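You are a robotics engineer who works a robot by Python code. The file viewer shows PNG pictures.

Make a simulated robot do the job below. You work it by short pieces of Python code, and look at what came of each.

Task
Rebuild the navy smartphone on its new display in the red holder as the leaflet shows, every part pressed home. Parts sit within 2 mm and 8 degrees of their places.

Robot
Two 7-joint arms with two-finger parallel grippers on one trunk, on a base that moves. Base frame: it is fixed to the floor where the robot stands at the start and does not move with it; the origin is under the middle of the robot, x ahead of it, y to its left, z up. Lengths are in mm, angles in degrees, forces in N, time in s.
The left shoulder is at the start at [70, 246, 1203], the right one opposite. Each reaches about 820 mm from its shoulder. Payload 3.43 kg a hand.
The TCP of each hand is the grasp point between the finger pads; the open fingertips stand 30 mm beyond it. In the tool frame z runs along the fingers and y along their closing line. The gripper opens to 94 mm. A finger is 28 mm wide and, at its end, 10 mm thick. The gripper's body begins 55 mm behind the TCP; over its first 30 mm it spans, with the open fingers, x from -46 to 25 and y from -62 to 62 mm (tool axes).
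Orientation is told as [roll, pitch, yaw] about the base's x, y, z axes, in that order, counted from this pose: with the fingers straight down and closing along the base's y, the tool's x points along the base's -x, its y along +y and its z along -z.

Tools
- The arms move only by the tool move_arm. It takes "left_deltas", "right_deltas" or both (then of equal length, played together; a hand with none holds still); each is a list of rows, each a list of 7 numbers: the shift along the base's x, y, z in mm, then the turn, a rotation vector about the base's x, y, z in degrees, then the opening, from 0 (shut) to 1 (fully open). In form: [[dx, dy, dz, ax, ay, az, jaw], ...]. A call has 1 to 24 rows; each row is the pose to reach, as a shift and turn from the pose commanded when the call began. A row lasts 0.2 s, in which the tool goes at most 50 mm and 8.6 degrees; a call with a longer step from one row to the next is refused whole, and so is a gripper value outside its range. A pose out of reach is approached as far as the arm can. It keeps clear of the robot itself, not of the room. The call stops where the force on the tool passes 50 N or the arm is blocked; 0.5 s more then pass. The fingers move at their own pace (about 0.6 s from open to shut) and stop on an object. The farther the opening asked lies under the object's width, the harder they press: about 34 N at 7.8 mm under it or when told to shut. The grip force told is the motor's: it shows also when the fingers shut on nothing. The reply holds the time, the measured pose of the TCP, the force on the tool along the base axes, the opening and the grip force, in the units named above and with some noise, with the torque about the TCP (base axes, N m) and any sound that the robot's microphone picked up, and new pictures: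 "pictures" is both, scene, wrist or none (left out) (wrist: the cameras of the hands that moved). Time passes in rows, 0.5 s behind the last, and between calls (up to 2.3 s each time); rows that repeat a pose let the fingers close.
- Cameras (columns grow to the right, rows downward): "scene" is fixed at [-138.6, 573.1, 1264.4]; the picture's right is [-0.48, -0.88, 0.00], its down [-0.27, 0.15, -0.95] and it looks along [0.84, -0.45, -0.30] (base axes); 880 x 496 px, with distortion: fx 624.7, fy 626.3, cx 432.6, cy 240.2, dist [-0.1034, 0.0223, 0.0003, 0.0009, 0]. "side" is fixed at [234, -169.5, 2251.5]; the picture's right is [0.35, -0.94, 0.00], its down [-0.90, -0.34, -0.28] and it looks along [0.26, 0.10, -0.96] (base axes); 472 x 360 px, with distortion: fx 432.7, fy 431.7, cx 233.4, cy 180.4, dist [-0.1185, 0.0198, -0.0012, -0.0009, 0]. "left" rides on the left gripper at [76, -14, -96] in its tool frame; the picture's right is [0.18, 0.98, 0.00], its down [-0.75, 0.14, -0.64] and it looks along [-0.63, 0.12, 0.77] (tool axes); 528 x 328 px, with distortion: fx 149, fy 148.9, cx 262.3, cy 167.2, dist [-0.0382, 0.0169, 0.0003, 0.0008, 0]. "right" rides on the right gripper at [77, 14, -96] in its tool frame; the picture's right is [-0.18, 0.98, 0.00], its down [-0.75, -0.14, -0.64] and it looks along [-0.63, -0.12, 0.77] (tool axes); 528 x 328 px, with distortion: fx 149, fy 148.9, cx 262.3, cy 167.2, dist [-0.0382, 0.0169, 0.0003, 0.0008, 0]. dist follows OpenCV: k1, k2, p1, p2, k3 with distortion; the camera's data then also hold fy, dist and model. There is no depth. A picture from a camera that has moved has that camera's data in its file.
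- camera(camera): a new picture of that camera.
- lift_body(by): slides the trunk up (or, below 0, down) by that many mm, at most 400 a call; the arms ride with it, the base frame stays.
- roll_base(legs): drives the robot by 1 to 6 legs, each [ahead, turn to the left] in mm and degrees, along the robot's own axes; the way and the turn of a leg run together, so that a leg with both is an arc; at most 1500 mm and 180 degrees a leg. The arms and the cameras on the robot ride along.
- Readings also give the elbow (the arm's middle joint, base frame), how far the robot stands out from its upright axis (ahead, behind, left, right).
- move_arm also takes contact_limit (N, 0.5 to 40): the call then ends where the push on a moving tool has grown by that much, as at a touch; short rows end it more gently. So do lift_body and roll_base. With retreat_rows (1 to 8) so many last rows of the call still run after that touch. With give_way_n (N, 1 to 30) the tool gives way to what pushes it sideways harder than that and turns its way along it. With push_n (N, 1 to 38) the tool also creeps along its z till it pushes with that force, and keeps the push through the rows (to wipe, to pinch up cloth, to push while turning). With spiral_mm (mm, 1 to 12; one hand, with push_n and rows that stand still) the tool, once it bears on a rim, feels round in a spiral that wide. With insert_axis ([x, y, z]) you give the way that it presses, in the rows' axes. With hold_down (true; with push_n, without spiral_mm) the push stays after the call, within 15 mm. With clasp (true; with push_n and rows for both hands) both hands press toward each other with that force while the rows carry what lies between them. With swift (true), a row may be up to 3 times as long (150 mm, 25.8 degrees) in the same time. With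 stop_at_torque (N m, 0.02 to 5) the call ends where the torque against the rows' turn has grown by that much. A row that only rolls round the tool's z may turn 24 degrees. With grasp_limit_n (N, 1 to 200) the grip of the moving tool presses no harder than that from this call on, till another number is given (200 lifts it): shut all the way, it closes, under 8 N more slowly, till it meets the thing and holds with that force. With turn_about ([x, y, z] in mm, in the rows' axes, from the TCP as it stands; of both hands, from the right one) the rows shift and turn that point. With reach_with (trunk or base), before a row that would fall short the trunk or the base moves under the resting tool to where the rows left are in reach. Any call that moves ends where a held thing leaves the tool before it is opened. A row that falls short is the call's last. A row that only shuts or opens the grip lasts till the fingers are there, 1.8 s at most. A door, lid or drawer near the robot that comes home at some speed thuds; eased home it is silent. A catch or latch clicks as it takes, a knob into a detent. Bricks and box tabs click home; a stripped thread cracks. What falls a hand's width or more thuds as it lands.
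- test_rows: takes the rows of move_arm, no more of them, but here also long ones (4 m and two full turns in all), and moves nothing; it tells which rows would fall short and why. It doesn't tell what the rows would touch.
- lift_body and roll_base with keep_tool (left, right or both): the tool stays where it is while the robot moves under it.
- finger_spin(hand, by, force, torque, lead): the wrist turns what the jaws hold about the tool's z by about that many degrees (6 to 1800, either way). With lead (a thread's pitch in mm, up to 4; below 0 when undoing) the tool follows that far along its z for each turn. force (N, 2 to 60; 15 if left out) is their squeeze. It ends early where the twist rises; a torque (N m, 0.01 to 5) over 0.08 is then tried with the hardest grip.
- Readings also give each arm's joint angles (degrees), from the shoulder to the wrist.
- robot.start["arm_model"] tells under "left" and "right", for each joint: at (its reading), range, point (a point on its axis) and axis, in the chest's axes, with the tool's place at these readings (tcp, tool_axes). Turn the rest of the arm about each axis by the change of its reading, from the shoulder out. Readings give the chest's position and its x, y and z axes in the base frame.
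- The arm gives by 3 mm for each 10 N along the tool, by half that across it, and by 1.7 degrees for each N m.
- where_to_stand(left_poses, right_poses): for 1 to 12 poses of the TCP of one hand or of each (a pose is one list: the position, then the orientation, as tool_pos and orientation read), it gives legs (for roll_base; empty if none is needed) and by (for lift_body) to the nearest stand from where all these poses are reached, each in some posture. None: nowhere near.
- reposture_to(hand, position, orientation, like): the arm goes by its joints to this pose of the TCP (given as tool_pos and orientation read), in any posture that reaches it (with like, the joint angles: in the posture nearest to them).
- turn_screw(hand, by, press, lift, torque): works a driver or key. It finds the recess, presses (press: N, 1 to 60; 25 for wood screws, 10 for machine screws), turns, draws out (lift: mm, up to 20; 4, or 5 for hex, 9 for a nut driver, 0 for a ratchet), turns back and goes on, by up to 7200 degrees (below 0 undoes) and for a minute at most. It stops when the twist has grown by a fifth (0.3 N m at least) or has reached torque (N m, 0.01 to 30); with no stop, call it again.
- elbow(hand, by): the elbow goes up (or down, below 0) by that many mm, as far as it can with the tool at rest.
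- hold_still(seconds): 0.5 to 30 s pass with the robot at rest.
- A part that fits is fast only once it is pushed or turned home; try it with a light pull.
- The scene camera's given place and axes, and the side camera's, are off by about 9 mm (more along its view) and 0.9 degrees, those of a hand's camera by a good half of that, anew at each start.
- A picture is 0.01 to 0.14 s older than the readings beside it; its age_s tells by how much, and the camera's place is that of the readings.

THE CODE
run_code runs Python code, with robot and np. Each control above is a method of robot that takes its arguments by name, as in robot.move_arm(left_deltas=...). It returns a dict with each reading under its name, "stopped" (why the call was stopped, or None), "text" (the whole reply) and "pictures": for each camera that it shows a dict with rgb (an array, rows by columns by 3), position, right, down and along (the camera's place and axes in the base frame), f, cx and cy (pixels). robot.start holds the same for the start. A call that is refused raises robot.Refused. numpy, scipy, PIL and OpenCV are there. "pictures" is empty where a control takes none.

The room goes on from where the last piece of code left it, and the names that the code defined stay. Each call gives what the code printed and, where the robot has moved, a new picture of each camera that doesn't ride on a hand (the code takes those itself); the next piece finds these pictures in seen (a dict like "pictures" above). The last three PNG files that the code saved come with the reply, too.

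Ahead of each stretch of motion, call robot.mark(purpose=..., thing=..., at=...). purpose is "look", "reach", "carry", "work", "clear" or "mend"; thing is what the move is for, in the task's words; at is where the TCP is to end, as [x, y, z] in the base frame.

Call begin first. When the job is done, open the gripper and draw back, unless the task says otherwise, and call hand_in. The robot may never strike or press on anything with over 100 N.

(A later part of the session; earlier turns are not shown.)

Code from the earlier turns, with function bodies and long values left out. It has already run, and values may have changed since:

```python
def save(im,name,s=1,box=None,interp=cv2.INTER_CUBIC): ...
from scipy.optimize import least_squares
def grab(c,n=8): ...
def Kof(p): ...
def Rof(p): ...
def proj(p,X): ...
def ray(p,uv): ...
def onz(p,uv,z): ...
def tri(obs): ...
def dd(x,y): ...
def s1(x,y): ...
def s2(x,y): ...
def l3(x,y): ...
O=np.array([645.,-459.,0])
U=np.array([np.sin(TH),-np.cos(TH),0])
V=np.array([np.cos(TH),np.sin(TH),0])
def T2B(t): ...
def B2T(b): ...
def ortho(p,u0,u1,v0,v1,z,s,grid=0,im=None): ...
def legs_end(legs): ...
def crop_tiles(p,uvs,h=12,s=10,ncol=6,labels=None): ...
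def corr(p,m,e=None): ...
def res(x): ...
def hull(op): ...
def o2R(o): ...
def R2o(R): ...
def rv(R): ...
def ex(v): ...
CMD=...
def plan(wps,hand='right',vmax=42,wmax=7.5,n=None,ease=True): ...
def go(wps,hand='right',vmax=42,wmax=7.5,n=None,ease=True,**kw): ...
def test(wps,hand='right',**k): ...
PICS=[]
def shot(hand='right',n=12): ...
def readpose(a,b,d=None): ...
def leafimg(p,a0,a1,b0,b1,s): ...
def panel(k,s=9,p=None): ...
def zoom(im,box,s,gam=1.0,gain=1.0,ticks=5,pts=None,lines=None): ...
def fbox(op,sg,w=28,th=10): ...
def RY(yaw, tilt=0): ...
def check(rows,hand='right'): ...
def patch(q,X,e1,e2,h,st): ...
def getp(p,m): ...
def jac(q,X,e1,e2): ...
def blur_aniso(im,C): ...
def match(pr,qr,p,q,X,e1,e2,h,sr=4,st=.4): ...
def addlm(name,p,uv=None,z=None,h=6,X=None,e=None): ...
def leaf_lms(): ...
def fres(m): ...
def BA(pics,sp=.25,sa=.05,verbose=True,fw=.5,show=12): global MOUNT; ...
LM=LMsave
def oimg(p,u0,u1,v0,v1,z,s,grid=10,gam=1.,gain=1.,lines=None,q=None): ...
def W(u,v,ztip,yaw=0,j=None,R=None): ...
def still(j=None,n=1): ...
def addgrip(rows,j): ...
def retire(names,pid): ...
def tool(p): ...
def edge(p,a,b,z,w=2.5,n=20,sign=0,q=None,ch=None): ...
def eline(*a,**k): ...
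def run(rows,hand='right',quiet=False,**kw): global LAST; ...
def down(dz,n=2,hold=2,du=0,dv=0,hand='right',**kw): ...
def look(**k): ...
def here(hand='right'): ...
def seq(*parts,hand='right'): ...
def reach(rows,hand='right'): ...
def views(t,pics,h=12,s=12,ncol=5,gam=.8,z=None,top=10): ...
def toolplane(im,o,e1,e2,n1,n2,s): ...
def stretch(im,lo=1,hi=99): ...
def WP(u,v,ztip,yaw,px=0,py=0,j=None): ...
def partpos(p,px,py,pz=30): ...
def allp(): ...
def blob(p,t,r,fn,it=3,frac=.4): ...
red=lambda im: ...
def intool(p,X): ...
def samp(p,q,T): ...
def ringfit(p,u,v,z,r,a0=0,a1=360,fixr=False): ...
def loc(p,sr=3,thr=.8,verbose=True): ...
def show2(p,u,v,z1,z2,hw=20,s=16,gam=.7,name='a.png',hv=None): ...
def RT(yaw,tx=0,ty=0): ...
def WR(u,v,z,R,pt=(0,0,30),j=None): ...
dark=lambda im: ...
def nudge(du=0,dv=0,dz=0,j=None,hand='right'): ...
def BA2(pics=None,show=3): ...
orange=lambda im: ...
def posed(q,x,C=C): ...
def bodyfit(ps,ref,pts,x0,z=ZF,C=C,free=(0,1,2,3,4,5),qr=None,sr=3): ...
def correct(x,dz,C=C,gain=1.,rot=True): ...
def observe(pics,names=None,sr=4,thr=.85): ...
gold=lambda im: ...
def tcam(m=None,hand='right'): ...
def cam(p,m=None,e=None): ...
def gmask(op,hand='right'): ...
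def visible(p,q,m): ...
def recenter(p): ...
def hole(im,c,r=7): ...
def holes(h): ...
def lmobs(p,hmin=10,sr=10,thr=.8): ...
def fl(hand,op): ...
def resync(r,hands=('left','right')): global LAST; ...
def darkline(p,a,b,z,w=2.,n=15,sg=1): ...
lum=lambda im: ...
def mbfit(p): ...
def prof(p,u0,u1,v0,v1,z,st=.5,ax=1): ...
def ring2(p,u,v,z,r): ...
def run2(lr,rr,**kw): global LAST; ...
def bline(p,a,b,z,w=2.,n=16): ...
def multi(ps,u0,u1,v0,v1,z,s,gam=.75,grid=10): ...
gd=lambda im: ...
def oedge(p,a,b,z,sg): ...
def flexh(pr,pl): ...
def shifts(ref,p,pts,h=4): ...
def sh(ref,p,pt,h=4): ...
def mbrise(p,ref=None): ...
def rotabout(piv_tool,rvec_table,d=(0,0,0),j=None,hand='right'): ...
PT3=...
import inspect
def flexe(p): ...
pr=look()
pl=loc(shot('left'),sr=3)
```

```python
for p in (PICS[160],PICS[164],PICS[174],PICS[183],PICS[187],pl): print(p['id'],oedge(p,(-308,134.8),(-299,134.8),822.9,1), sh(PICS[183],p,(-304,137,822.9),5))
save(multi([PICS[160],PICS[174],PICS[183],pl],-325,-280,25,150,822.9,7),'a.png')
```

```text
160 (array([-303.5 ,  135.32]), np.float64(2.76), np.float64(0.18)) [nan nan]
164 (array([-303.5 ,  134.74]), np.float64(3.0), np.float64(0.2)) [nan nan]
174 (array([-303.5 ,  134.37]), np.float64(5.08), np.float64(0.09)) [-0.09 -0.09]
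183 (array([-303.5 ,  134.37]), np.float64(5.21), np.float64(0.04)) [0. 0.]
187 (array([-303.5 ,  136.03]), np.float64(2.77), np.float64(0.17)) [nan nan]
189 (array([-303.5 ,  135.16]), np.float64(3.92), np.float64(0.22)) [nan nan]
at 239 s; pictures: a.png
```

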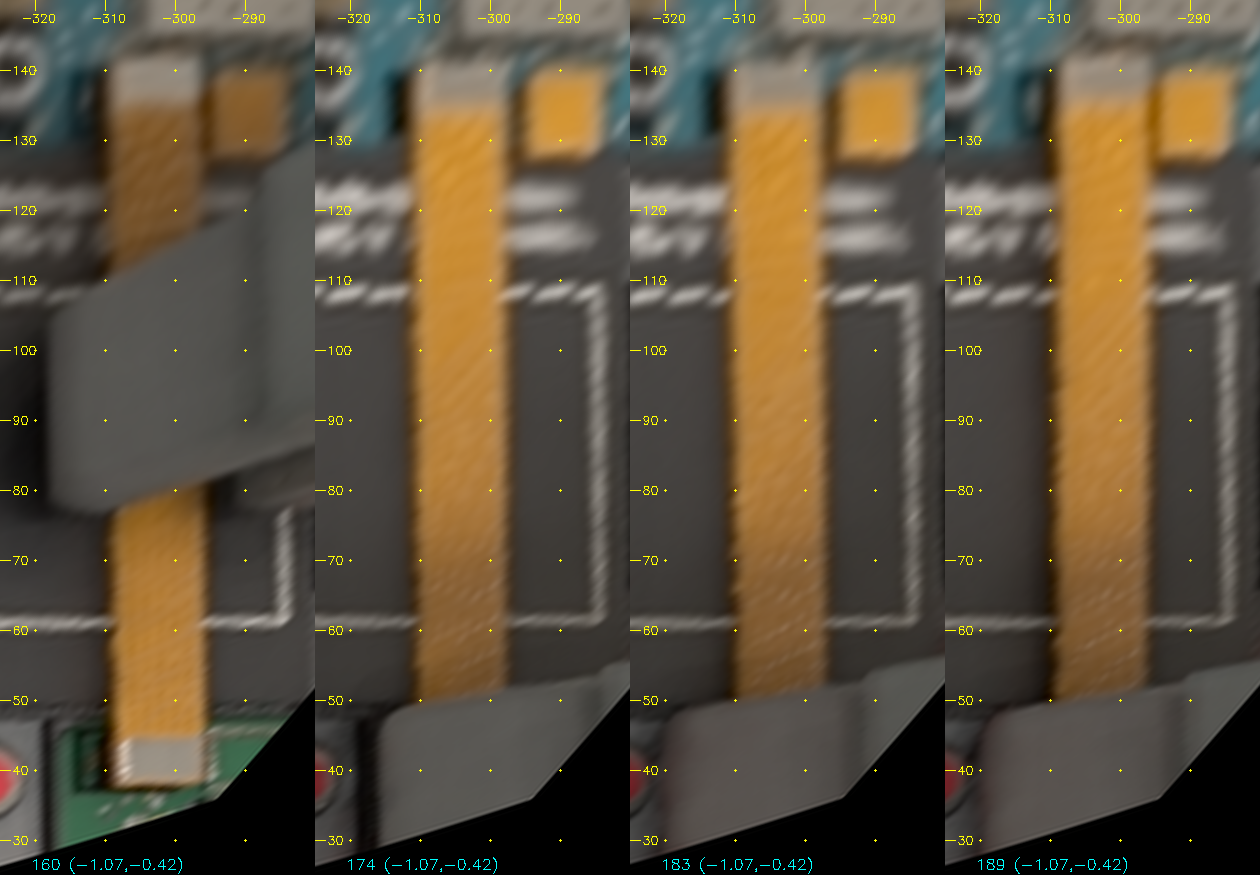

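```python
h=here('right');print(h)
robot.mark(purpose='mend',thing='flex cable',at=[float(x) for x in W(-304.2,103.5,826,0.4,0)[0]])
rows=seq(('grip',15.5),([nudge(0,0,6)],dict(n=1)),([W(-303.8,60,829,0.4,6),W(-304.2,103.5,828.5,0.4,0)],dict(n=3)),([W(-304.2,103.5,826,0.4,0)],dict(n=1)),('hold',1))
rows[1][6]=15.5/94
print(np.round(rows,2))
r=run(rows,'right',grasp_limit_n=200)
pr=look();pl=loc(shot('left'),sr=3)
shifts(PICS[152],pl,PT3,5)
flexe(pl);flexe(PICS[160])
save(multi([PICS[160],PICS[164],pl],-325,-280,25,150,822.9,7),'a.png')
save(multi([PICS[159],PICS[163],pr],-325,-280,25,100,822.9,9),'b.png')
```

```text
[-303.2    33.36  822.3 ]
[[ 0.    0.    0.    0.    0.    0.    0.16]
 [ 0.    0.    6.    0.    0.    0.    0.16]
 [18.26  6.39  6.5  -0.09  0.27  0.04  0.09]
 [51.59 17.66  6.38 -0.12  0.38  0.05  0.02]
 [66.6  22.69  6.2  -0.12  0.38  0.05  0.  ]
 [66.6  22.69  3.7  -0.12  0.38  0.05  0.  ]
 [66.6  22.69  3.7  -0.12  0.38  0.05  0.  ]]
t240.6 tip [-304.79  103.15  827.7 ] err [-0.64 -0.35  1.7 ] rot [-0.09 -0.03  0.3 ] F [ 0.16 -0.16 -0.1 ] Tq [-0.02 -0.02  0.  ] op 0.0 gf 26.2 stop None []
pic 190 n 12 tip [-305.14  103.52  826.43] vs cmd [-0.95 -0.    0.43] yaw 0.58 res 0.07
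pic 191 n 40 tip [-490.3   109.16  848.31] vs cmd [-0.52 -0.93 -1.7 ] yaw -0.02 res 0.07
152 191 mot:[0.14 0.05](0.99) battNL:[0.03 0.06](1.00) battNR:[0.03 0.02](0.99) battFL:[ 0.03 -0.07](0.98) battFR:- tab:[-0.6 -0.4](0.85) fc:[0.1 0.1](1.00) ear:[0.24 0.15](0.98) camS:[-0.01  0.16](0.98) camB:[-0.05  0.13](0.99) shd:[-0.17  0.14](0.96) shdR:[0.58 0.01](0.93) coaxF:-
191 67: -309.46(0.09) -296.46(0.06) | 77: -309.23(0.05) -296.33(0.07) | 107: -309.56(0.17) -296.42(0.77) | 113: -310.50(0.62) -295.98(1.01) | 121: -309.91(0.18) -297.41(1.02)
160 67: -308.75(0.05) -295.83(0.07) | 77: -308.18(0.37) -295.65(0.27) | 107: -309.84(1.16) -297.03(0.61) | 113: -309.62(0.15) -298.31(0.42) | 121: -309.28(0.09) -296.73(0.27)
at 241 s; pictures: scene, side, a.png, b.png
```

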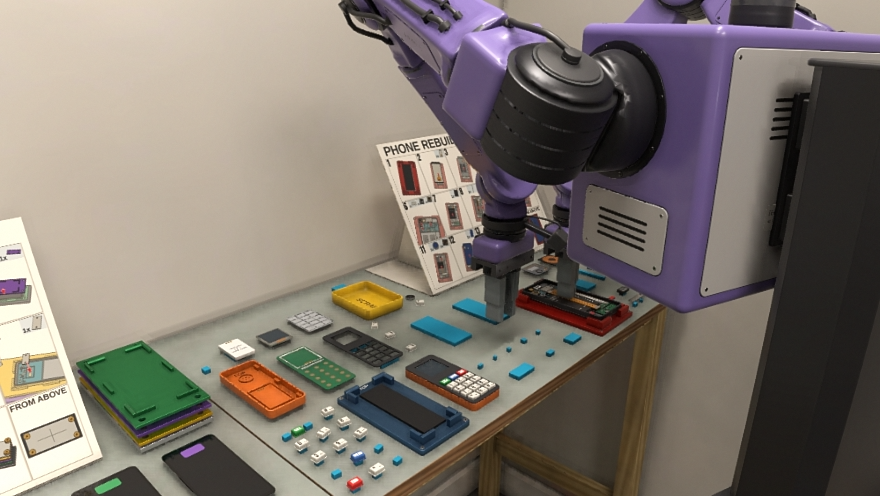

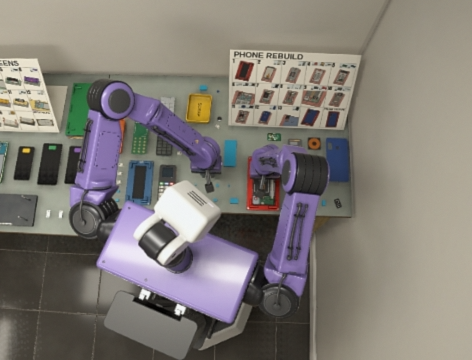

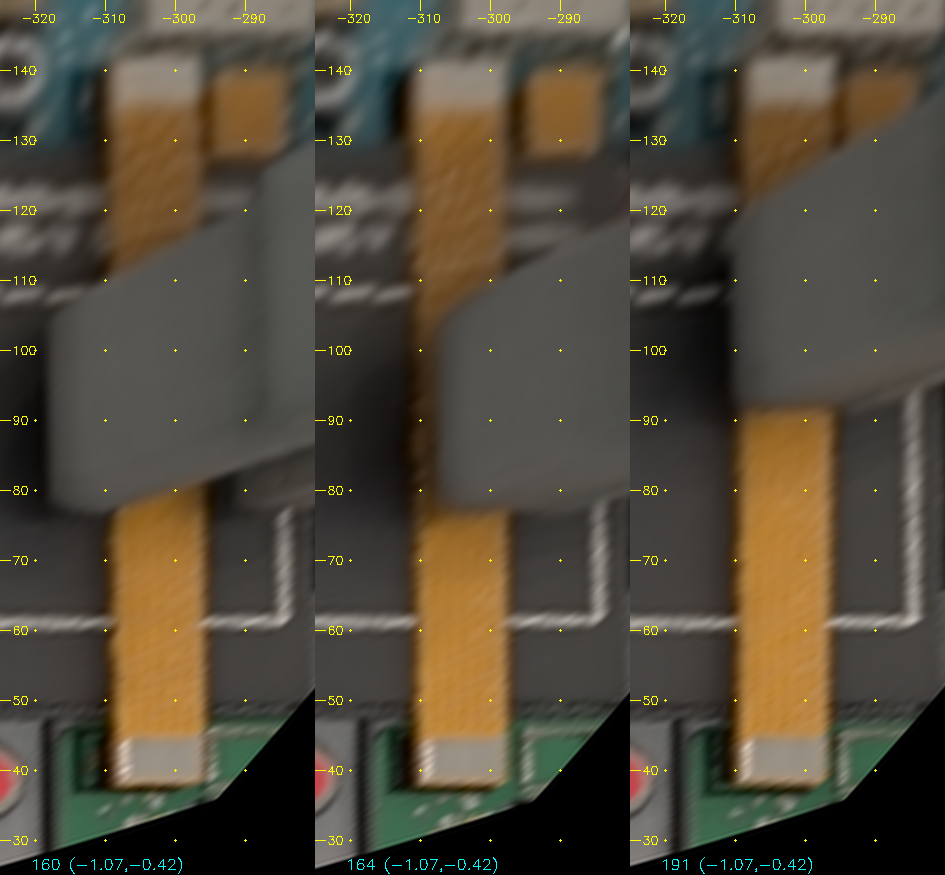

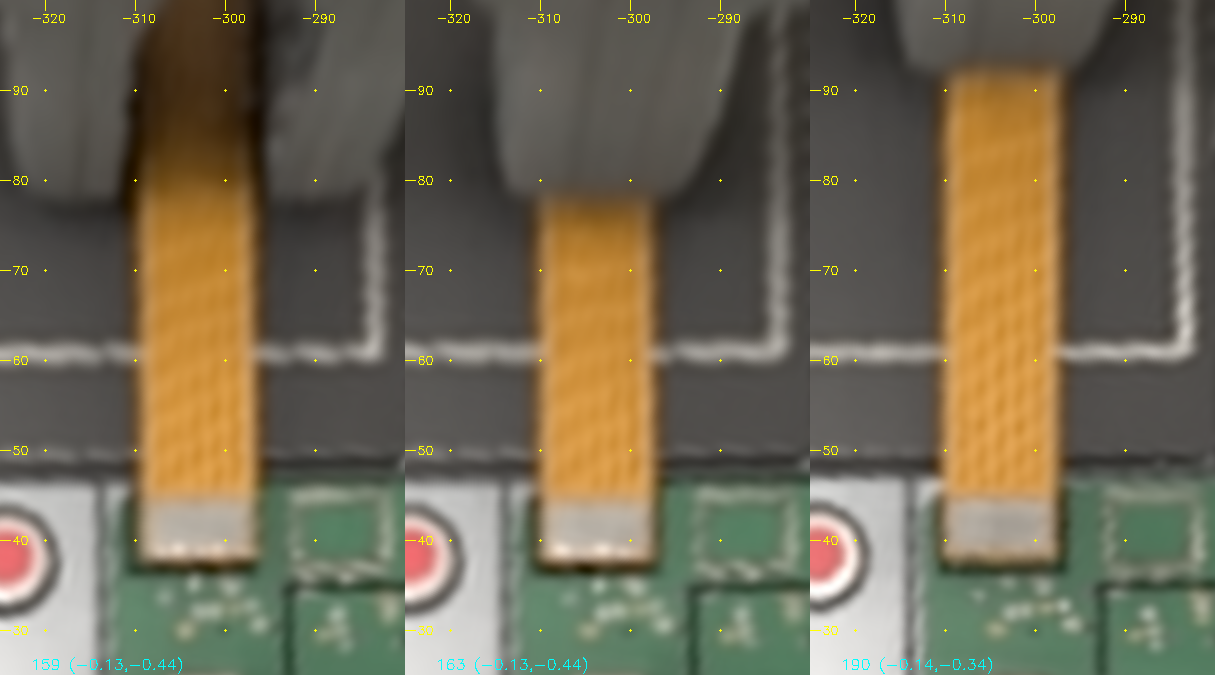

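```python
def sounds(r): return [l for l in r['text'].split('\n') if l.startswith('heard')]
def Fm(r,hand='right'): return B2T(O+np.array(r.get(hand+'_mean force',r[hand+'_contact_force'])))
def creep(first,step=.6,nmax=8,fmax=9,hand='right',du=0,dv=0):
    r=down(first,2,1,du=du,dv=dv,hand=hand)
    for i in range(nmax):
        F=Fm(r,hand)
        if sounds(r) or r['stopped'] or F[2]>fmax: break
        r=down(step,1,0,hand=hand)
    return r
robot.mark(purpose='work',thing='flex cable',at=[float(x) for x in W(-304.2,103.5,822.4,0.4,0)[0]])
r=creep(3.9,.6,7,8.5,du=.5)
pr=look();pl=loc(shot('left'),sr=3)
shifts(PICS[152],pl,PT3,5)
flexe(pl)
```

```text
t241.4 tip [-304.6   103.41  823.6 ] err [-0.96 -0.09  1.5 ] rot [-0.09 -0.03  0.3 ] F [-1.45 -0.58  3.2 ] Tq [-0.02  0.02  0.01] op 0.0 gf 26.6 stop None ['heard: snap']
pic 192 n 12 tip [-304.52  103.16  822.89] vs cmd [-0.81 -0.35  0.79] yaw 0.59 res 0.04
pic 193 n 38 tip [-490.55  108.99  848.26] vs cmd [-0.78 -1.1  -1.74] yaw 0.00 res 0.06
152 193 mot:[0.03 0.05](0.97) battNL:[-0.01  0.08](0.99) battNR:[-0.1   0.03](0.99) battFL:[-0.11 -0.09](0.95) battFR:- tab:[-0.94 -0.68](0.88) fc:[-0.16  0.13](1.00) ear:[0.14 0.08](0.98) camS:[-0.04  0.08](0.98) camB:[-0.14  0.13](0.99) shd:[-0.37  0.02](0.92) shdR:[ 0.48 -0.01](0.94) coaxF:-
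193 67: -310.65(0.10) -297.81(0.06) | 77: -310.53(0.12) -297.76(0.05) | 107: -311.48(0.14) -295.97(1.06) | 113: -310.30(1.37) -296.09(0.26) | 121: -310.98(0.19) -297.08(0.97)
at 242 s; pictures: scene, side
```

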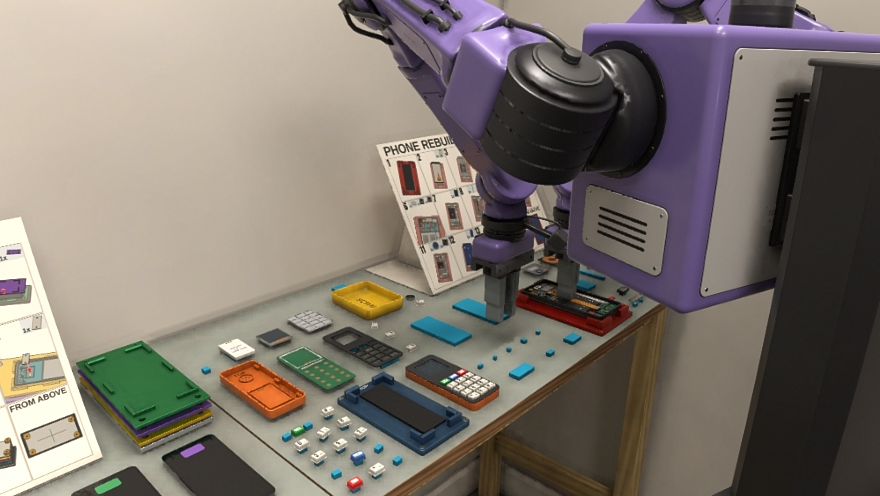

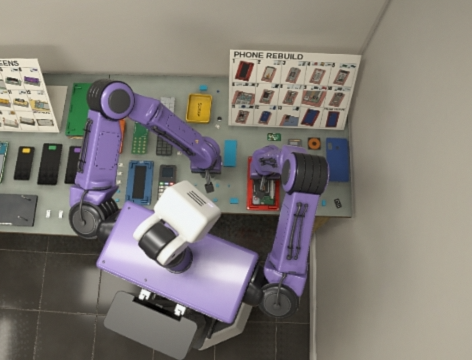

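```python
im=np.hstack([panel(9,9),panel(10,9)]);save(im,'a.png')
save(views((-168.7,59,811),allp(),14,10,5,top=10),'b.png')
save(views((-213.5,59.5,806.5),allp(),12,12,5,top=10),'c.png')
```

```text
at 242 s; pictures: a.png, b.png, c.png
```

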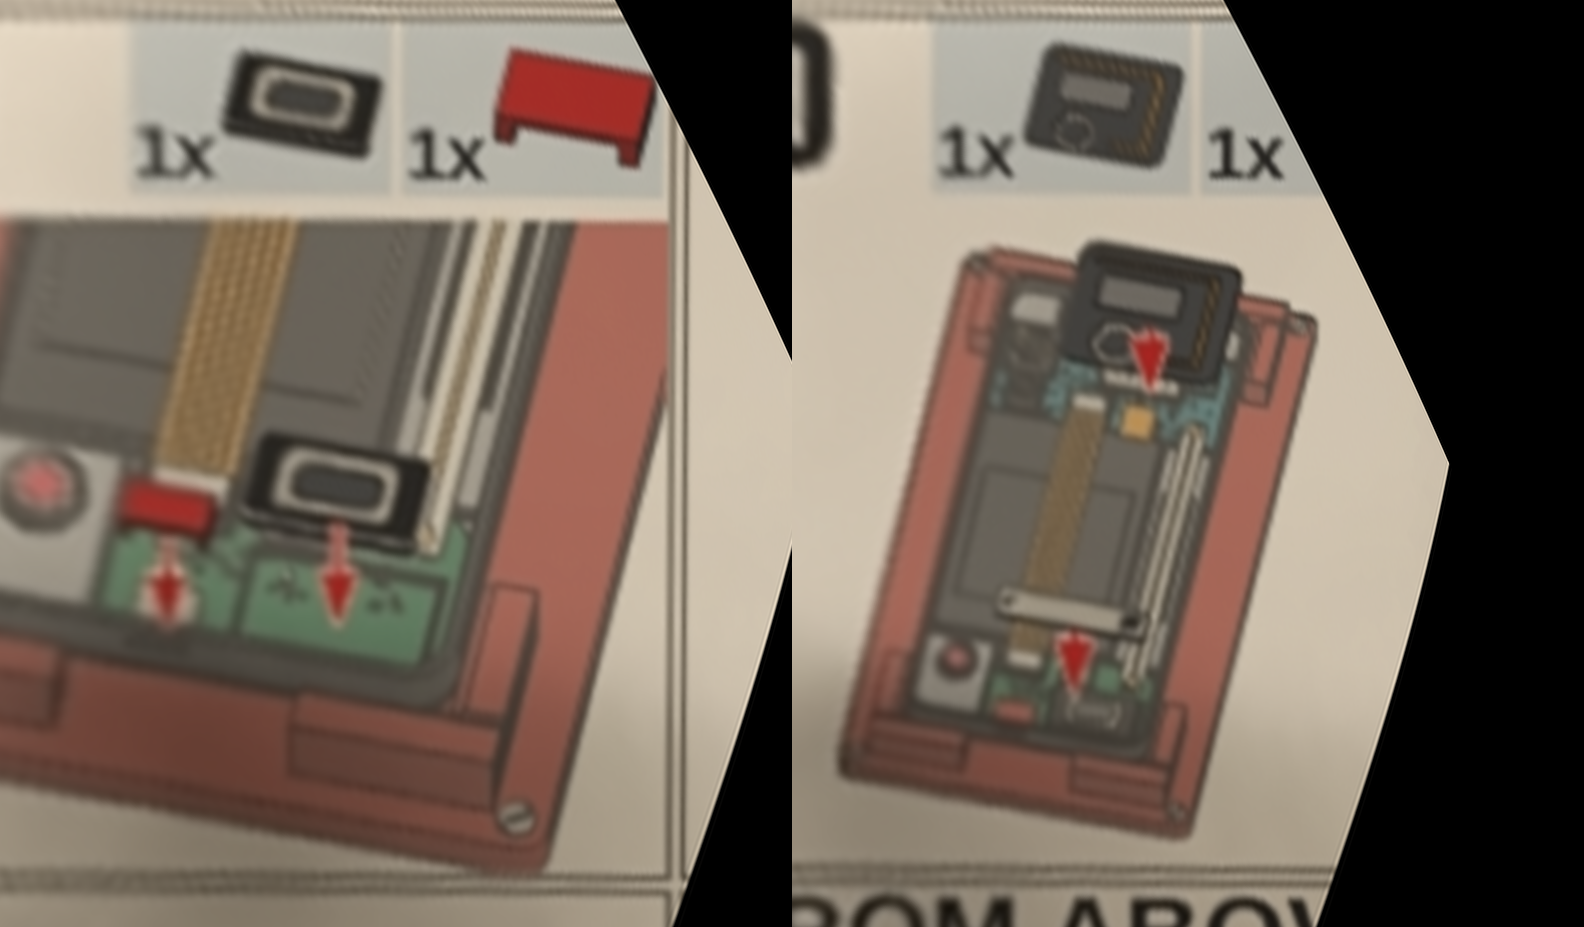

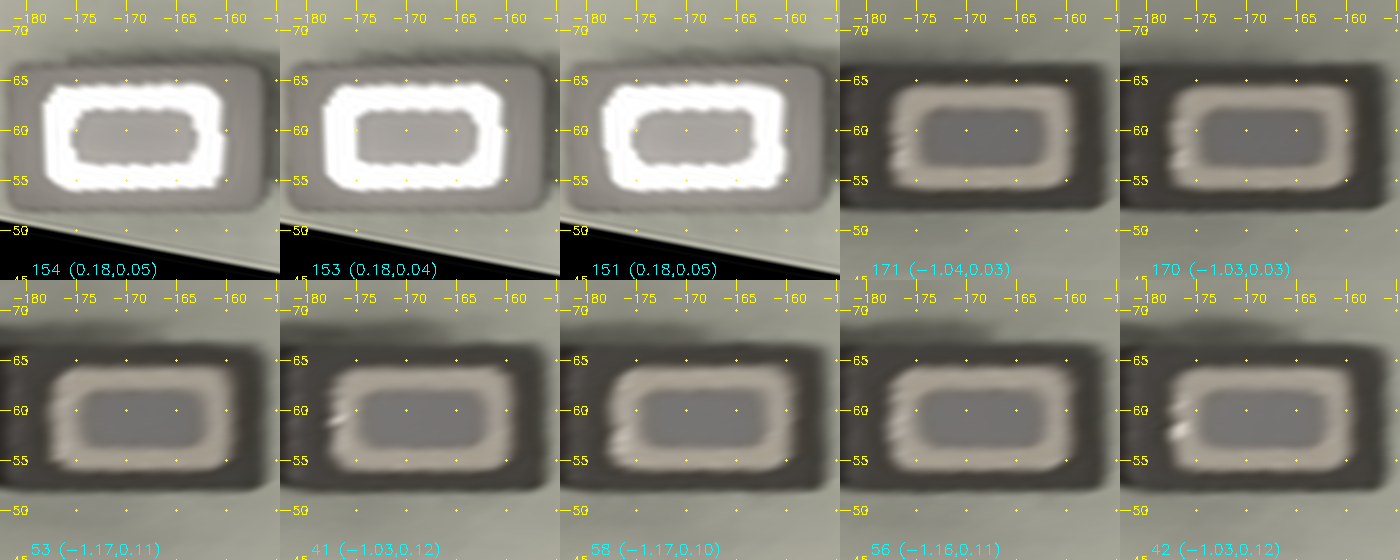

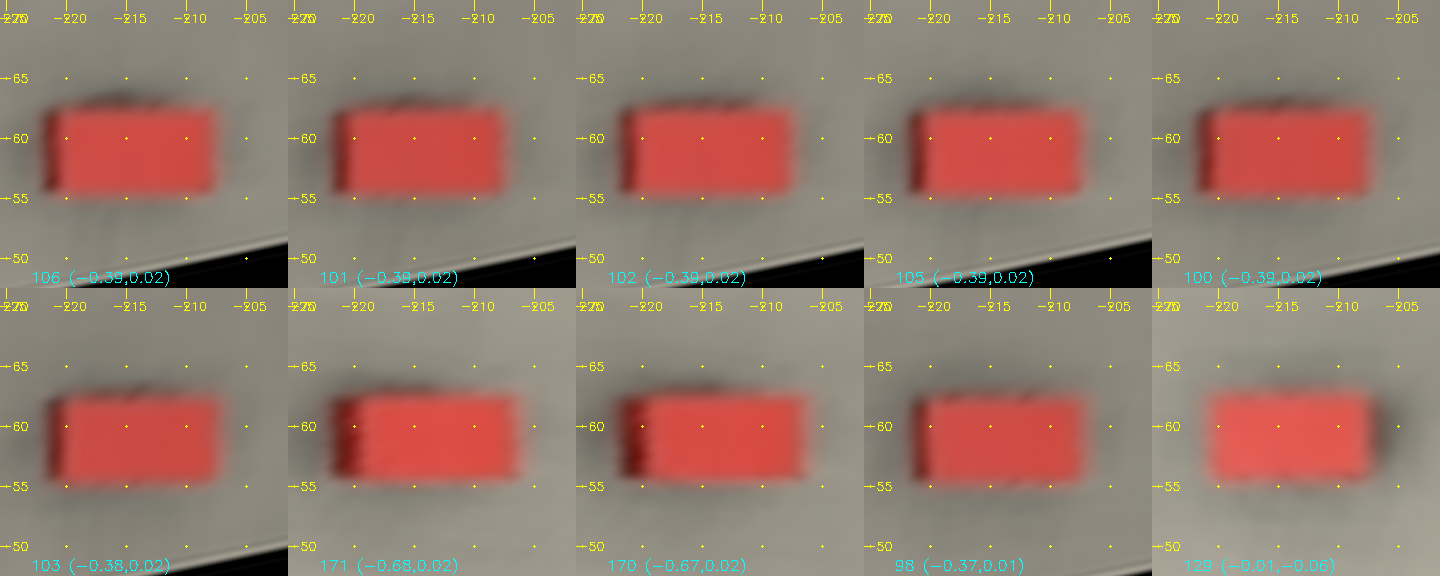

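```python
def bydir(t,pics=None,h=12,key=lambda d:abs(d[1]),top=6,minres=.5):
    X=T2B(t);c=[]
    for p in (pics or allp()):
        q=cam(p)
        if (X-q['position'])@q['along']<20: continue
        if not visible(p,q,patch(q,X,U,V,h/2,h/4)): continue
        d=B2T(q['position'])-t;res=abs(np.linalg.det(jac(q,X,U,V)))**.5
        if res>minres: c.append((-key(d/d[2]),p.get('id'),np.round(d[:2]/d[2],2),round(res,2),p))
    c.sort(key=lambda a:a[0]);print([a[1:4] for a in c[:top*3]]);return [a[-1] for a in c]
ps=bydir(np.array((-169.4,59.4,811.7)),key=lambda d:-d[1],minres=.4)
ps2=bydir(np.array((-169.4,59.4,811.7)),key=lambda d:d[1],minres=.4)
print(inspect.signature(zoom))
sel=[ps[0],ps[3],ps[8],PICS[190],ps2[0],PICS[171]]
save(np.vstack([multi(sel[:3],-230,-150,15,80,808,6.5),multi(sel[3:],-230,-150,15,80,808,6.5)]),'a.png')
save(views((-285,27,820),[p for p in PICS[140:] if p['cam']=='right'],26,8,3,top=6),'b.png')
```

```text
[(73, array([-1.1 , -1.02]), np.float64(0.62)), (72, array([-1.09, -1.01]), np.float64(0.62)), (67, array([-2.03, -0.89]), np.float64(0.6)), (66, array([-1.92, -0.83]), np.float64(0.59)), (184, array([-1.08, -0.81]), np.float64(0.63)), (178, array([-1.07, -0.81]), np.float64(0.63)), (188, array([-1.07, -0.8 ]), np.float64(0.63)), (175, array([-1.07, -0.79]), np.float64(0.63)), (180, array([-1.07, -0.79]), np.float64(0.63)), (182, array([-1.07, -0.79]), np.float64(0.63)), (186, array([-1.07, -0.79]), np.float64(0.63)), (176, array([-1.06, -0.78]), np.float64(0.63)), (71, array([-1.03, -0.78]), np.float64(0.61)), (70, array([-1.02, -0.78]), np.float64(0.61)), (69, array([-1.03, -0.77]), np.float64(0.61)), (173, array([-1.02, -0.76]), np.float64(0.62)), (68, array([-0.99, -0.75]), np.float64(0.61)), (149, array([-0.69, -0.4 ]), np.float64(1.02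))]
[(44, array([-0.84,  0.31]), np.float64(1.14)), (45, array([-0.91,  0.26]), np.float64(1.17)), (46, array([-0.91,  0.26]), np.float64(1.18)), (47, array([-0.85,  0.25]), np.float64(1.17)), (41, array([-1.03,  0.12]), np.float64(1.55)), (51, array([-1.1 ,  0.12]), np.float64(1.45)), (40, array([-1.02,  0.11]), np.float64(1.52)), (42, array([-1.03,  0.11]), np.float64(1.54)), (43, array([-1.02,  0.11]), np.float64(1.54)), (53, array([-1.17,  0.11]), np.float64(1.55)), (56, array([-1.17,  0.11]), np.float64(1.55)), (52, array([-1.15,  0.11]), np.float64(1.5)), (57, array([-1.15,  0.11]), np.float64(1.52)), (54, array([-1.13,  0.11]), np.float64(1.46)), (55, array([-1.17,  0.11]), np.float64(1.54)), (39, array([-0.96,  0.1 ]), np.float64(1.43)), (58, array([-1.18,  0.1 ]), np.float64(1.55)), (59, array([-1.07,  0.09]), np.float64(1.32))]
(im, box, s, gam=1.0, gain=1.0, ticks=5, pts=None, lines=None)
at 242 s; pictures: a.png, b.png
```

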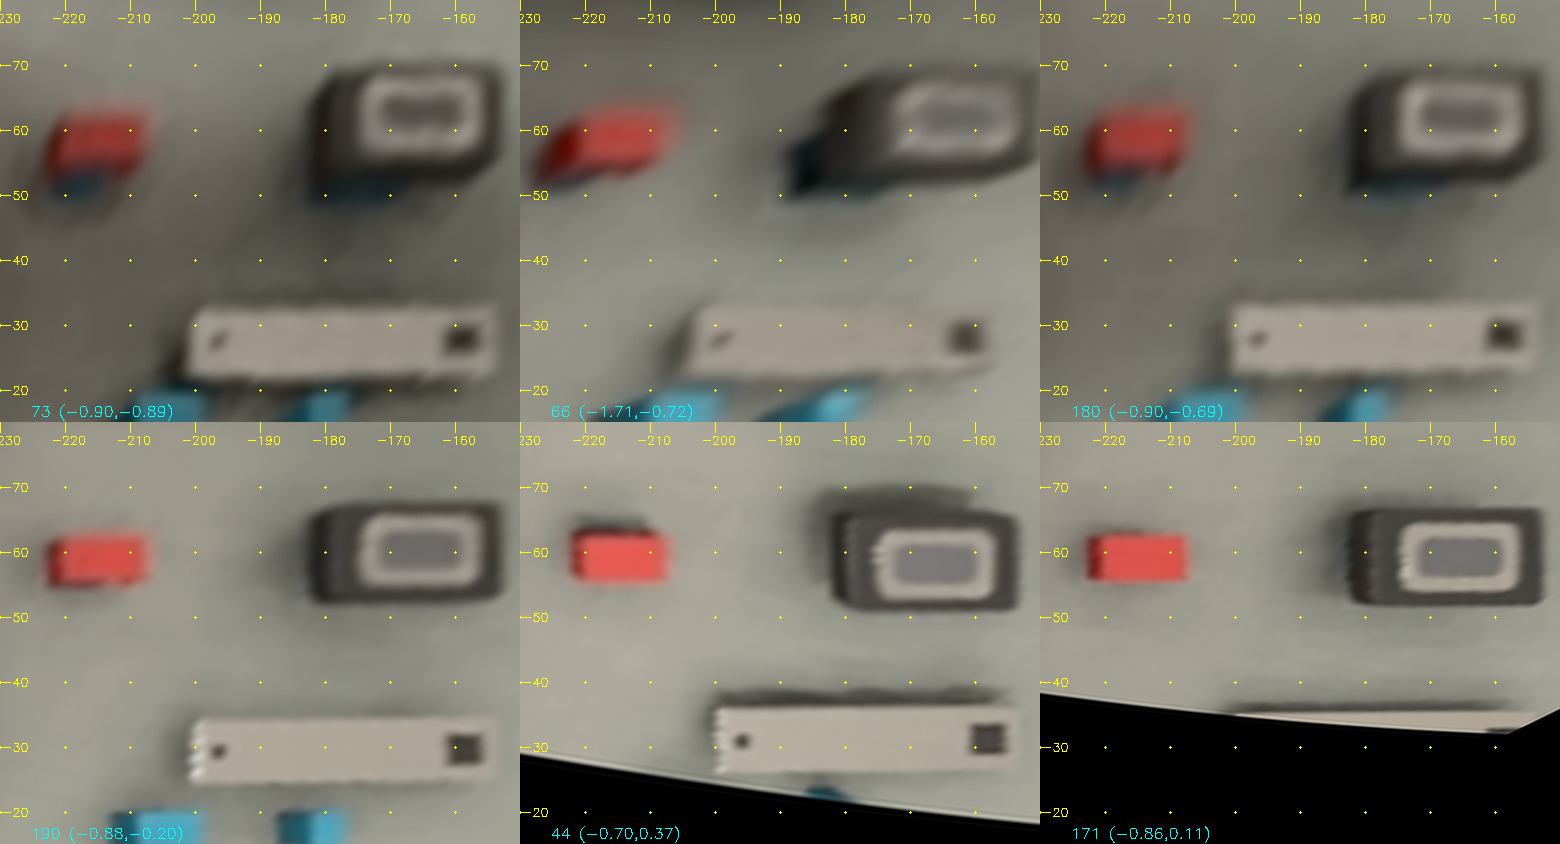

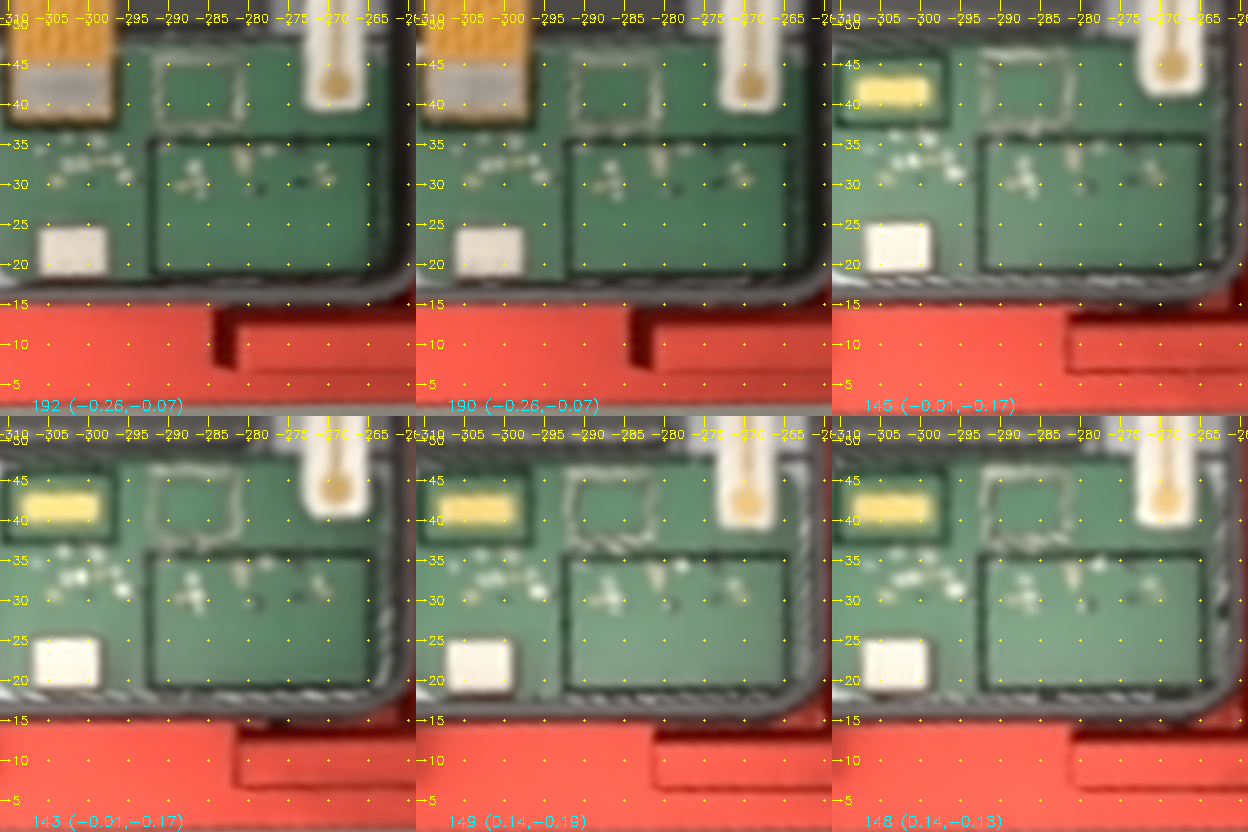

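```python
print({n:np.round(B2T(l['X']),2).tolist() for n,l in LM.items() if l['t1']>=193})
```

```text
{'lf5_322_268': [-98.96, 447.15, 1033.0], 'lf5_328_162': [-88.13, 393.6, 950.88], 'lf5_349_258': [-73.34, 442.68, 1025.03], 'lf5_279_263': [-132.63, 439.13, 1030.29], 'lf5_348_161': [-69.82, 393.47, 950.46], 'lf5_386_240': [-38.4, 434.44, 1010.47], 'lf5_370_266': [-53.74, 446.66, 1031.74], 'lf5_294_240': [-118.98, 428.94, 1012.56], 'lf5_262_246': [-147.93, 431.32, 1016.77], 'lf5_367_207': [-55.81, 418.62, 983.28], 'lf4_239_261': [-175.3, 437.69, 1028.23], 'lf4_240_163': [-174.19, 393.39, 950.93], 'lf4_279_263': [-139.09, 438.93, 1029.93], 'lf4_256_263': [-159.91, 438.86, 1029.73], 'lf4_266_162': [-150.52, 392.82, 950.17], 'lf4_286_247': [-132.64, 431.68, 1017.25], 'lf4_206_260': [-205.04, 437.12, 1027.18], 'lf4_212_239': [-200.23, 427.5, 1010.59], 'lf4_287_170': [-131.23, 396.58, 956.48], 'lf10_325_172': [-90.6, 393.98, 951.51], 'lf10_371_82': [-48.88, 353.31, 880.82], 'lf10_359_86': [-61.74, 358.92, 880.13], 'lf10_349_171': [-69.33, 393.56, 950.61], 'lf10_267_176': [-143.54, 395.2, 954.13], 'lf10_376_157': [-44.01, 387.66, 940.01], 'lf10_326_85': [-88.87, 354.67, 882.99], 'lf10_309_172': [-105.56, 393.79, 951.56], 'lf10_346_81': [-74.0, 356.39, 875.87], 'lf9_238_172': [-176.29, 394.07, 952.19], 'lf9_297_170': [-122.38, 393.42, 950.89], 'lf9_267_170': [-149.76, 392.98, 950.54], 'lf9_287_178': [-131.5, 396.98, 957.16], 'lf9_292_135': [-126.31, 377.41, 923.18], 'lf9_251_198': [-164.29, 406.05, 973.18], 'lf9_278_132': [-139.23, 376.08, 921.14], 'lf9_212_152': [-199.48, 384.84, 936.49], 'lf9_178_170': [-230.51, 392.38, 950.27], 'lf9_264_120': [-151.64, 370.4, 911.32], 'lf9_275_179': [-142.63, 397.63, 958.26], 'lf9_257_136': [-158.52, 377.65, 923.62], 'lf8_158_173': [-256.87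, 393.12, 951.58], 'lf8_135_173': [-277.61, 392.63, 950.98], 'lf8_189_172': [-229.12, 392.63, 950.69], 'lf8_167_77': [-248.64, 349.26, 875.07], 'lf8_133_155': [-280.34, 384.41, 936.47], 'lf8_173_200': [-247.82, 411.16, 972.13], 'lf8_200_150': [-218.94, 383.03, 933.55], 'lf8_101_160': [-308.87, 386.83, 940.63], 'lf8_181_114': [-235.47, 366.39, 904.87], 'lf8_141_89': [-272.76, 354.49, 884.32], 'lf7_77_185': [-337.84, 397.6, 960.21], 'lf7_36_178': [-375.48, 394.43, 954.71], 'lf7_84_77': [-331.35, 348.97, 875.29], 'lf7_57_86': [-355.67, 352.97, 882.39], 'lf7_91_201': [-329.37, 410.75, 972.15], 'lf7_100_114': [-316.4, 365.86, 904.88], 'lf7_66_177': [-348.32, 393.76, 953.66], 'lf7_72_141': [-342.67, 377.94, 925.87], 'lf7_126_147': [-293.31, 381.03, 930.57], 'lf7_28_138': [-382.72, 376.42, 923.41], 'lf6_61_176': [-359.04, 393.7, 953.44], 'lf6_55_77': [-363.56, 348.3, 874.46], 'lf6_38_176': [-379.71, 393.63, 953.44], 'lf6_50_185': [-368.85, 397.48, 960.03], 'lf6_63_89': [-356.89, 353.88, 884.0], 'lf6_32_140': [-385.45, 376.96, 924.45], 'lf6_25_76': [-390.71, 347.87, 874.04], 'lf6_78_142': [-342.95, 378.15, 926.22], 'lf6_47_133': [-371.71, 374.21, 919.51], 'lf6_66_134': [-353.62, 374.49, 919.75], 'lf11_27_83': [-389.91, 348.33, 874.72], 'lf11_58_83': [-362.31, 348.27, 874.34], 'lf11_62_65': [-358.02, 340.3, 860.32], 'lf11_40_63': [-378.02, 339.18, 858.56], 'lf11_34_43': [-384.06, 330.12, 842.73], 'lf11_29_66': [-388.71, 340.4, 860.84], 'lf11_21_25': [-396.01, 322.01, 828.75], 'lf11_24_145': [-393.71, 376.08, 923.01], 'lf11_41_28': [-377.77, 323.28, 830.72], 'lf12_87_95': [-329.12, 354.3, 884.5], 'lf12_80_81': [-334.56, 347.94, 873.53], 'lf12_53_84': [-359.62, 348.98, 875.47], 'lf12_137_82': [-282.55, 348.96, 875.0], 'lf12_136_64': [-283.79, 340.88, 860.69], 'lf12_143_81': [-277.12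, 348.19, 873.58], 'lf12_91_111': [-324.83, 361.24, 896.76], 'lf12_18_83': [-391.41, 348.27, 874.67], 'lf12_121_59': [-297.73, 338.33, 856.46], 'lf12_52_113': [-360.46, 362.22, 898.65], 'lf12_100_120': [-316.98, 365.46, 904.17], 'lf13_164_83': [-250.79, 349.56, 875.65], 'lf13_217_82': [-202.09, 349.21, 875.14], 'lf13_136_80': [-275.49, 348.21, 873.46], 'lf13_105_70': [-304.48, 343.38, 865.33], 'lf13_170_110': [-244.59, 361.66, 896.74], 'lf13_204_53': [-214.01, 335.88, 851.74], 'lf13_195_41': [-221.64, 330.63, 842.74], 'lf13_121_102': [-289.75, 357.87, 890.38], 'lf13_191_56': [-225.81, 337.19, 854.35], 'lf13_180_119': [-236.13, 366.13, 904.44], 'lf13_226_82': [-193.75, 349.39, 875.12], 'TOP': [-297.08, 187.02, 807.58], 'screwTL': [-350.06, 188.91, 807.7], 'coilc': [-119.17, 251.1, 808.27], 'lab': [-193.42, 248.99, 808.29], 'fring': [-199.66, 230.15, 808.63], 'oldb': [-260.15, 272.74, 802.03], 'screwTR': [-247.99, 187.87, 810.0], 'spk': [-459.94, 331.21, 805.59], 'lsp': [-168.51, 58.77, 810.72], 'brk': [-155.8, 29.68, 805.29], 'cap': [-213.28, 59.16, 806.04], 'blk1': [-420.58, 83.38, 802.9], 'blk2': [-122.65, 59.38, 803.07], 'blk3': [-201.48, 17.06, 804.46], 'blk4': [-176.53, 16.89, 803.47], 'cBL': [-351.92, 4.31, 808.33], 'cBR': [-246.69, 4.0, 808.12], 'key4': [-600.86, 195.41, 805.79], 'slit': [-633.52, 141.69, 815.0], 'fpad': [-734.77, 255.82, 810.13], 'scrB': [-694.33, 156.23, 807.51], 'bA': [-569.73, 82.12, 804.58], 'bB': [-499.36, 83.72, 803.11], 'bC1': [-557.96, 37.3, 806.21], 'bC2': [-520.89, 37.37, 805.97], 'bC3': [-520.87, 21.69, 806.52], 'bD': [-464.17, 29.57, 806.14], 'k3': [-618.15, 64.44, 816.59], 'k9': [-617.7, 39.54, 816.56], 'kred': [-616.92, 77.84, 816.51], 'kgr': [-651.3, 76.77, 816.76], 'hsc': [-349.94, 5.12, 808.22], 'hsc2': [-350.4, 5.09, 807.98], 'hscT':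 [-350.38, 187.86, 807.98], 'dblk': [-400.65, 155.35, 803.44], 'sCon': [-303.5, 40.7, 820.0], 'sDot': [-269.18, 42.19, 819.69], 'sUsb': [-301.9, 21.07, 822.29], 'mot': [-322.1, 35.68, 825.34], 'sFen': [-286.25, 41.35, 820.47], 'fcT': [-315.49, 169.63, 822.37], 'railB': [-270.45, 69.24, 819.25], 'railT': [-270.24, 111.66, 819.2], 'scrBR': [-246.55, 5.68, 808.36], 'lensA': [-42.44, 39.65, 802.52], 'lensB': [-37.15, 27.87, 802.39], 'blk5': [-88.25, 28.74, 805.26], 'brkL': [-193.88, 29.53, 805.41], 'mCamS': [-325.7, 138.05, 824.92], 'mShd': [-290.44, 152.81, 821.24], 'mEar': [-295.95, 169.81, 821.04], 'mCamB': [-325.75, 153.7, 824.72], 'bk1': [-420.14, 83.99, 804.15], 'bk2': [-459.4, 82.5, 805.9], 'bk3': [-499.05, 83.86, 805.04], 'bk4': [-534.84, 83.3, 805.52], 'bk5': [-464.01, 29.47, 805.72], 'bk6': [-390.0, 45.0, 805.9], 'bk7': [-399.69, 157.98, 804.79], 'hTL2': [-349.86, 189.24, 807.67]}
at 242 s; pictures: none, as the robot has not moved
```

```python
def efit(pics,a,b,z,sign,ch=None,w=2.,dark=False,filt=lambda s:True,minres=.9,verbose=False):
    """triangulate an axis-parallel edge: returns pos,z"""
    a=np.array(a,float);b=np.array(b,float);ax=0 if abs(b[0]-a[0])<abs(b[1]-a[1]) else 1;m=np.r_[(a+b)/2,z];A=[];Y=[];an=[]
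    for p in pics:
        q=cam(p);X=T2B(m)
        if (X-q['position'])@q['along']<20 or not visible(p,q,patch(q,X,U,V,3,1.5)): continue
        if abs(np.linalg.det(jac(q,X,U,V)))**.5<minres: continue
        d=B2T(q['position'])-m;s=d[ax]/d[2]
        if not filt(s): continue
        try:
            if dark: e=darkline(p,a,b,z,w)[0];ang=0
            else:
                e,ang,sd=eline(p,a,b,z,w=w,sign=sign,ch=ch)
                if sd>.3: continue
        except Exception: continue
        A.append([1,-s]);Y.append(e[ax]);an.append(ang)
        if verbose: print(p['id'],round(s,2),e[ax],ang)
    A=np.array(A);Y=np.array(Y)
    if len(Y)<2: return None
    so=least_squares(lambda x:np.r_[(A@x-Y)/.1,x[1]/2],[Y.mean(),0],loss='soft_l1')
    return dict(pos=round(so.x[0],2),z=round(z+so.x[1],2),n=len(Y),srange=np.round([-A[:,1].max(),-A[:,1].min()],2).tolist(),res=round(np.median(abs(A@so.x-Y)),2),ang=round(np.median(an),2))
RP=[p for p in PICS if p['cam']=='right' and p['id']>=39]
one=np.ones(3)
print('ring in L',efit(RP,(-175,57.5),(-175,61),811.7,-1,one,1.5))
print('ring in R',efit(RP,(-163.3,57.5),(-163.3,61),811.7,1,one,1.5))
print('ring in N',efit(RP,(-165,56.4),(-173,56.4),811.7,-1,one,1.5))
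print('ring in F',efit(RP,(-165,62.2),(-173,62.2),811.7,1,one,1.5))
print('body R',efit(RP,(-156.6,55),(-156.6,64),811.5,1,one,2,filt=lambda s:s<0))
print('body Lbot',efit(RP,(-182,55),(-182,64),807.5,-1,one,2,filt=lambda s:s<-.3))
print('body N',efit(RP,(-160,52),(-178,52),811.5,-1,one,2,filt=lambda s:s>0))
print('body F',efit(RP,(-160,66.7),(-178,66.7),811.5,1,one,2,filt=lambda s:s<0.05))
rg=np.array([1,-1.,0])
print('cap R',efit(RP,(-207.6,57),(-207.6,61),807,-1,rg,2,filt=lambda s:s<0))
print('cap L',efit(RP,(-220.6,57),(-220.6,61),807,1,rg,2,filt=lambda s:s>-.1))
print('cap N',efit(RP,(-210,55.4),(-218,55.4),807,1,rg,2,filt=lambda s:s>-.07))
print('cap F',efit(RP,(-210,62.7),(-218,62.7),807,-1,rg,2,filt=lambda s:s<.05))
RQ=[p for p in PICS if p['cam']=='right' and p['id']>=140 and B2T(p['cp'])[1]>80]
print('fence L',efit(RQ,(-292.4,21),(-292.4,33),820.4,0,dark=True,w=1.5))
print('fence R',efit(RQ,(-264.8,22),(-264.8,33),820.4,0,dark=True,w=1.2,filt=lambda s:s<0.1))
print('fence F',efit(RQ,(-268,35.6),(-278,35.6),820.4,0,dark=True,w=1.5))
print('fence N',efit(RQ,(-270,19),(-290,19),820.4,0,dark=True,w=1.2))
for p in (PICS[190],PICS[192],PICS[163],PICS[145]):
    print(p['id'],[darkline(p,a,b,820.4,1.3)[0] for a,b in(((-292.4,21),(-292.4,33)),((-264.8,22),(-264.8,33)),((-268,35.6),(-278,35.6)),((-270,19),(-290,19)))],
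      [eline(p,a,b,822.2,w=1.8,sign=s)[0] for a,b,s in(((-306.6,20),(-306.6,23),1),((-298.2,20),(-298.2,23),-1),((-300,24.6),(-305,24.6),-1),((-300,18.3),(-305,18.3),1))])
```

```text
ring in L {'pos': np.float64(-175.24), 'z': np.float64(811.28), 'n': 34, 'srange': [-1.14, 0.48], 'res': np.float64(0.12), 'ang': np.float64(-2.27)}
ring in R {'pos': np.float64(-162.89), 'z': np.float64(811.72), 'n': 33, 'srange': [-1.22, 0.39], 'res': np.float64(0.11), 'ang': np.float64(0.09)}
ring in N {'pos': np.float64(56.24), 'z': np.float64(811.89), 'n': 33, 'srange': [-0.38, 0.32], 'res': np.float64(0.02), 'ang': np.float64(0.5)}
ring in F {'pos': np.float64(62.17), 'z': np.float64(811.43), 'n': 34, 'srange': [-0.42, 0.29], 'res': np.float64(0.04), 'ang': np.float64(0.05)}
body R {'pos': np.float64(-155.93), 'z': np.float64(810.97), 'n': 29, 'srange': [-1.27, -0.42], 'res': np.float64(0.06), 'ang': np.float64(0.52)}
body Lbot {'pos': np.float64(-179.3), 'z': np.float64(804.16), 'n': 24, 'srange': [-1.05, -0.58], 'res': np.float64(0.14), 'ang': np.float64(2.06)}
body N {'pos': np.float64(51.75), 'z': np.float64(810.93), 'n': 20, 'srange': [0.08, 0.35], 'res': np.float64(0.03), 'ang': np.float64(0.42)}
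body F {'pos': np.float64(67.25), 'z': np.float64(809.79), 'n': 16, 'srange': [-0.46, 0.05], 'res': np.float64(0.41), 'ang': np.float64(0.5)}
cap R {'pos': np.float64(-207.47), 'z': np.float64(808.03), 'n': 32, 'srange': [-0.87, -0.04], 'res': np.float64(0.06), 'ang': np.float64(-0.24)}
cap L {'pos': np.float64(-220.65), 'z': np.float64(807.0), 'n': 3, 'srange': [0.05, 0.05], 'res': np.float64(0.05), 'ang': np.float64(0.67)}
cap N {'pos': np.float64(55.46), 'z': np.float64(808.5), 'n': 23, 'srange': [-0.03, 0.32], 'res': np.float64(0.03), 'ang': np.float64(0.63)}
cap F {'pos': np.float64(62.54), 'z': np.float64(807.94), 'n': 15, 'srange': [-0.41, 0.02], 'res': np.float64(0.03), 'ang': np.float64(0.75)}
fence L {'pos': np.float64(-292.29), 'z': np.float64(819.98), 'n': 17, 'srange': [-0.21, 0.19], 'res': np.float64(0.03), 'ang': np.float64(0.0)}
fence R {'pos': np.float64(-264.56), 'z': np.float64(820.15), 'n': 17, 'srange': [-0.42, -0.01], 'res': np.float64(0.05), 'ang': np.float64(0.0)}
fence F {'pos': np.float64(35.3), 'z': np.float64(821.7), 'n': 17, 'srange': [-0.25, -0.13], 'res': np.float64(0.05), 'ang': np.float64(0.0)}
fence N {'pos': np.float64(18.58), 'z': np.float64(822.52), 'n': 17, 'srange': [-0.13, -0.01], 'res': np.float64(0.17), 'ang': np.float64(0.0)}
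190 [array([-292.05,   27.  ]), array([-264.35,   27.5 ]), array([-273.  ,   35.45]), array([-280. ,   18.6])] [array([-306.15,   21.5 ]), array([-298.16,   21.5 ]), array([-302.5 ,   24.22]), array([-302.5 ,   18.56])]
192 [array([-292.1,   27. ]), array([-264.4,   27.5]), array([-273.  ,   35.45]), array([-280. ,   18.5])] [array([-306.19,   21.5 ]), array([-298.18,   21.5 ]), array([-302.5 ,   24.29]), array([-302.5 ,   18.57])]
163 [array([-292.4,   27. ]), array([-264.65,   27.5 ]), array([-273. ,   35.6]), array([-280.  ,   18.65])] [array([-306.5,   21.5]), array([-298.53,   21.5 ]), array([-302.5 ,   24.44]), array([-302.5 ,   18.58])]
145 [array([-292.3,   27. ]), array([-264.65,   27.5 ]), array([-273. ,   35.7]), array([-280.  ,   19.05])] [array([-306.31,   21.5 ]), array([-298.65,   21.5 ]), array([-302.5,   24.6]), array([-302.5 ,   18.84])]
at 242 s; pictures: none, as the robot has not moved
```

```python
robot.mark(purpose='reach',thing='loudspeaker',at=[float(x) for x in W(-169.05,59.2,808.5,0.4)[0]])
rows=seq(([nudge(0,0,10)],dict(n=1)),([W(-270,92,836,0.3,10),W(-200,69,832,0.3,31),W(-169.05,59.2,820,0.3,31)],dict(n=5)),([W(-169.05,59.2,813,0.3,31)],dict(n=1)))
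if reach(rows):
    r=run(rows,'right')
    retire(['lsp'],194)
    pr=look();pl=loc(shot('left'),sr=3)
    shifts(PICS[152],pl,PT3,5);flexe(pl)
    save(multi([pr],-200,-140,20,85,811.3,10),'a.png')
    save(multi([PICS[152],pl],-345,-255,10,180,822.5,5),'b.png')
```

```text
7 every row is in reach
t243.8 tip [-168.37   58.54  812.1 ] err [ 0.68 -0.71 -0.9 ] rot [ 0.03 -0.09  0.4 ] F [-0.16  0.47 -0.4 ] Tq [0.01 0.01 0.02] op 31.1 gf 0.1 stop None []
pic 194 n 13 tip [-169.36   58.8   813.2 ] vs cmd [-0.26 -0.5   0.2 ] yaw 0.64 res 0.17
pic 195 n 38 tip [-490.37  109.38  848.23] vs cmd [-0.59 -0.7  -1.77] yaw 0.01 res 0.06
152 195 mot:[0.07 0.16](0.98) battNL:[0.08 0.1 ](0.99) battNR:[-0.07  0.11](0.99) battFL:[-0.05  0.19](0.99) battFR:[-0.05  0.17](0.99) tab:[0.14 0.15](0.99) fc:[-0.12  0.19](1.00) ear:[0.28 0.09](0.98) camS:[0.01 0.16](1.00) camB:[-0.06  0.13](0.99) shd:[-0.19  0.36](0.96) shdR:[ 0.01 -0.2 ](0.96) coaxF:[-0.14 -0.09](0.99)
195 67: -310.45(0.06) -297.72(0.10) | 77: -310.43(0.07) -297.67(0.07) | 107: -310.19(0.11) -297.64(0.03) | 113: -310.45(0.17) -297.61(0.05) | 121: -310.17(0.11) -297.68(0.06)
at 244 s; pictures: scene, side, a.png, b.png
```

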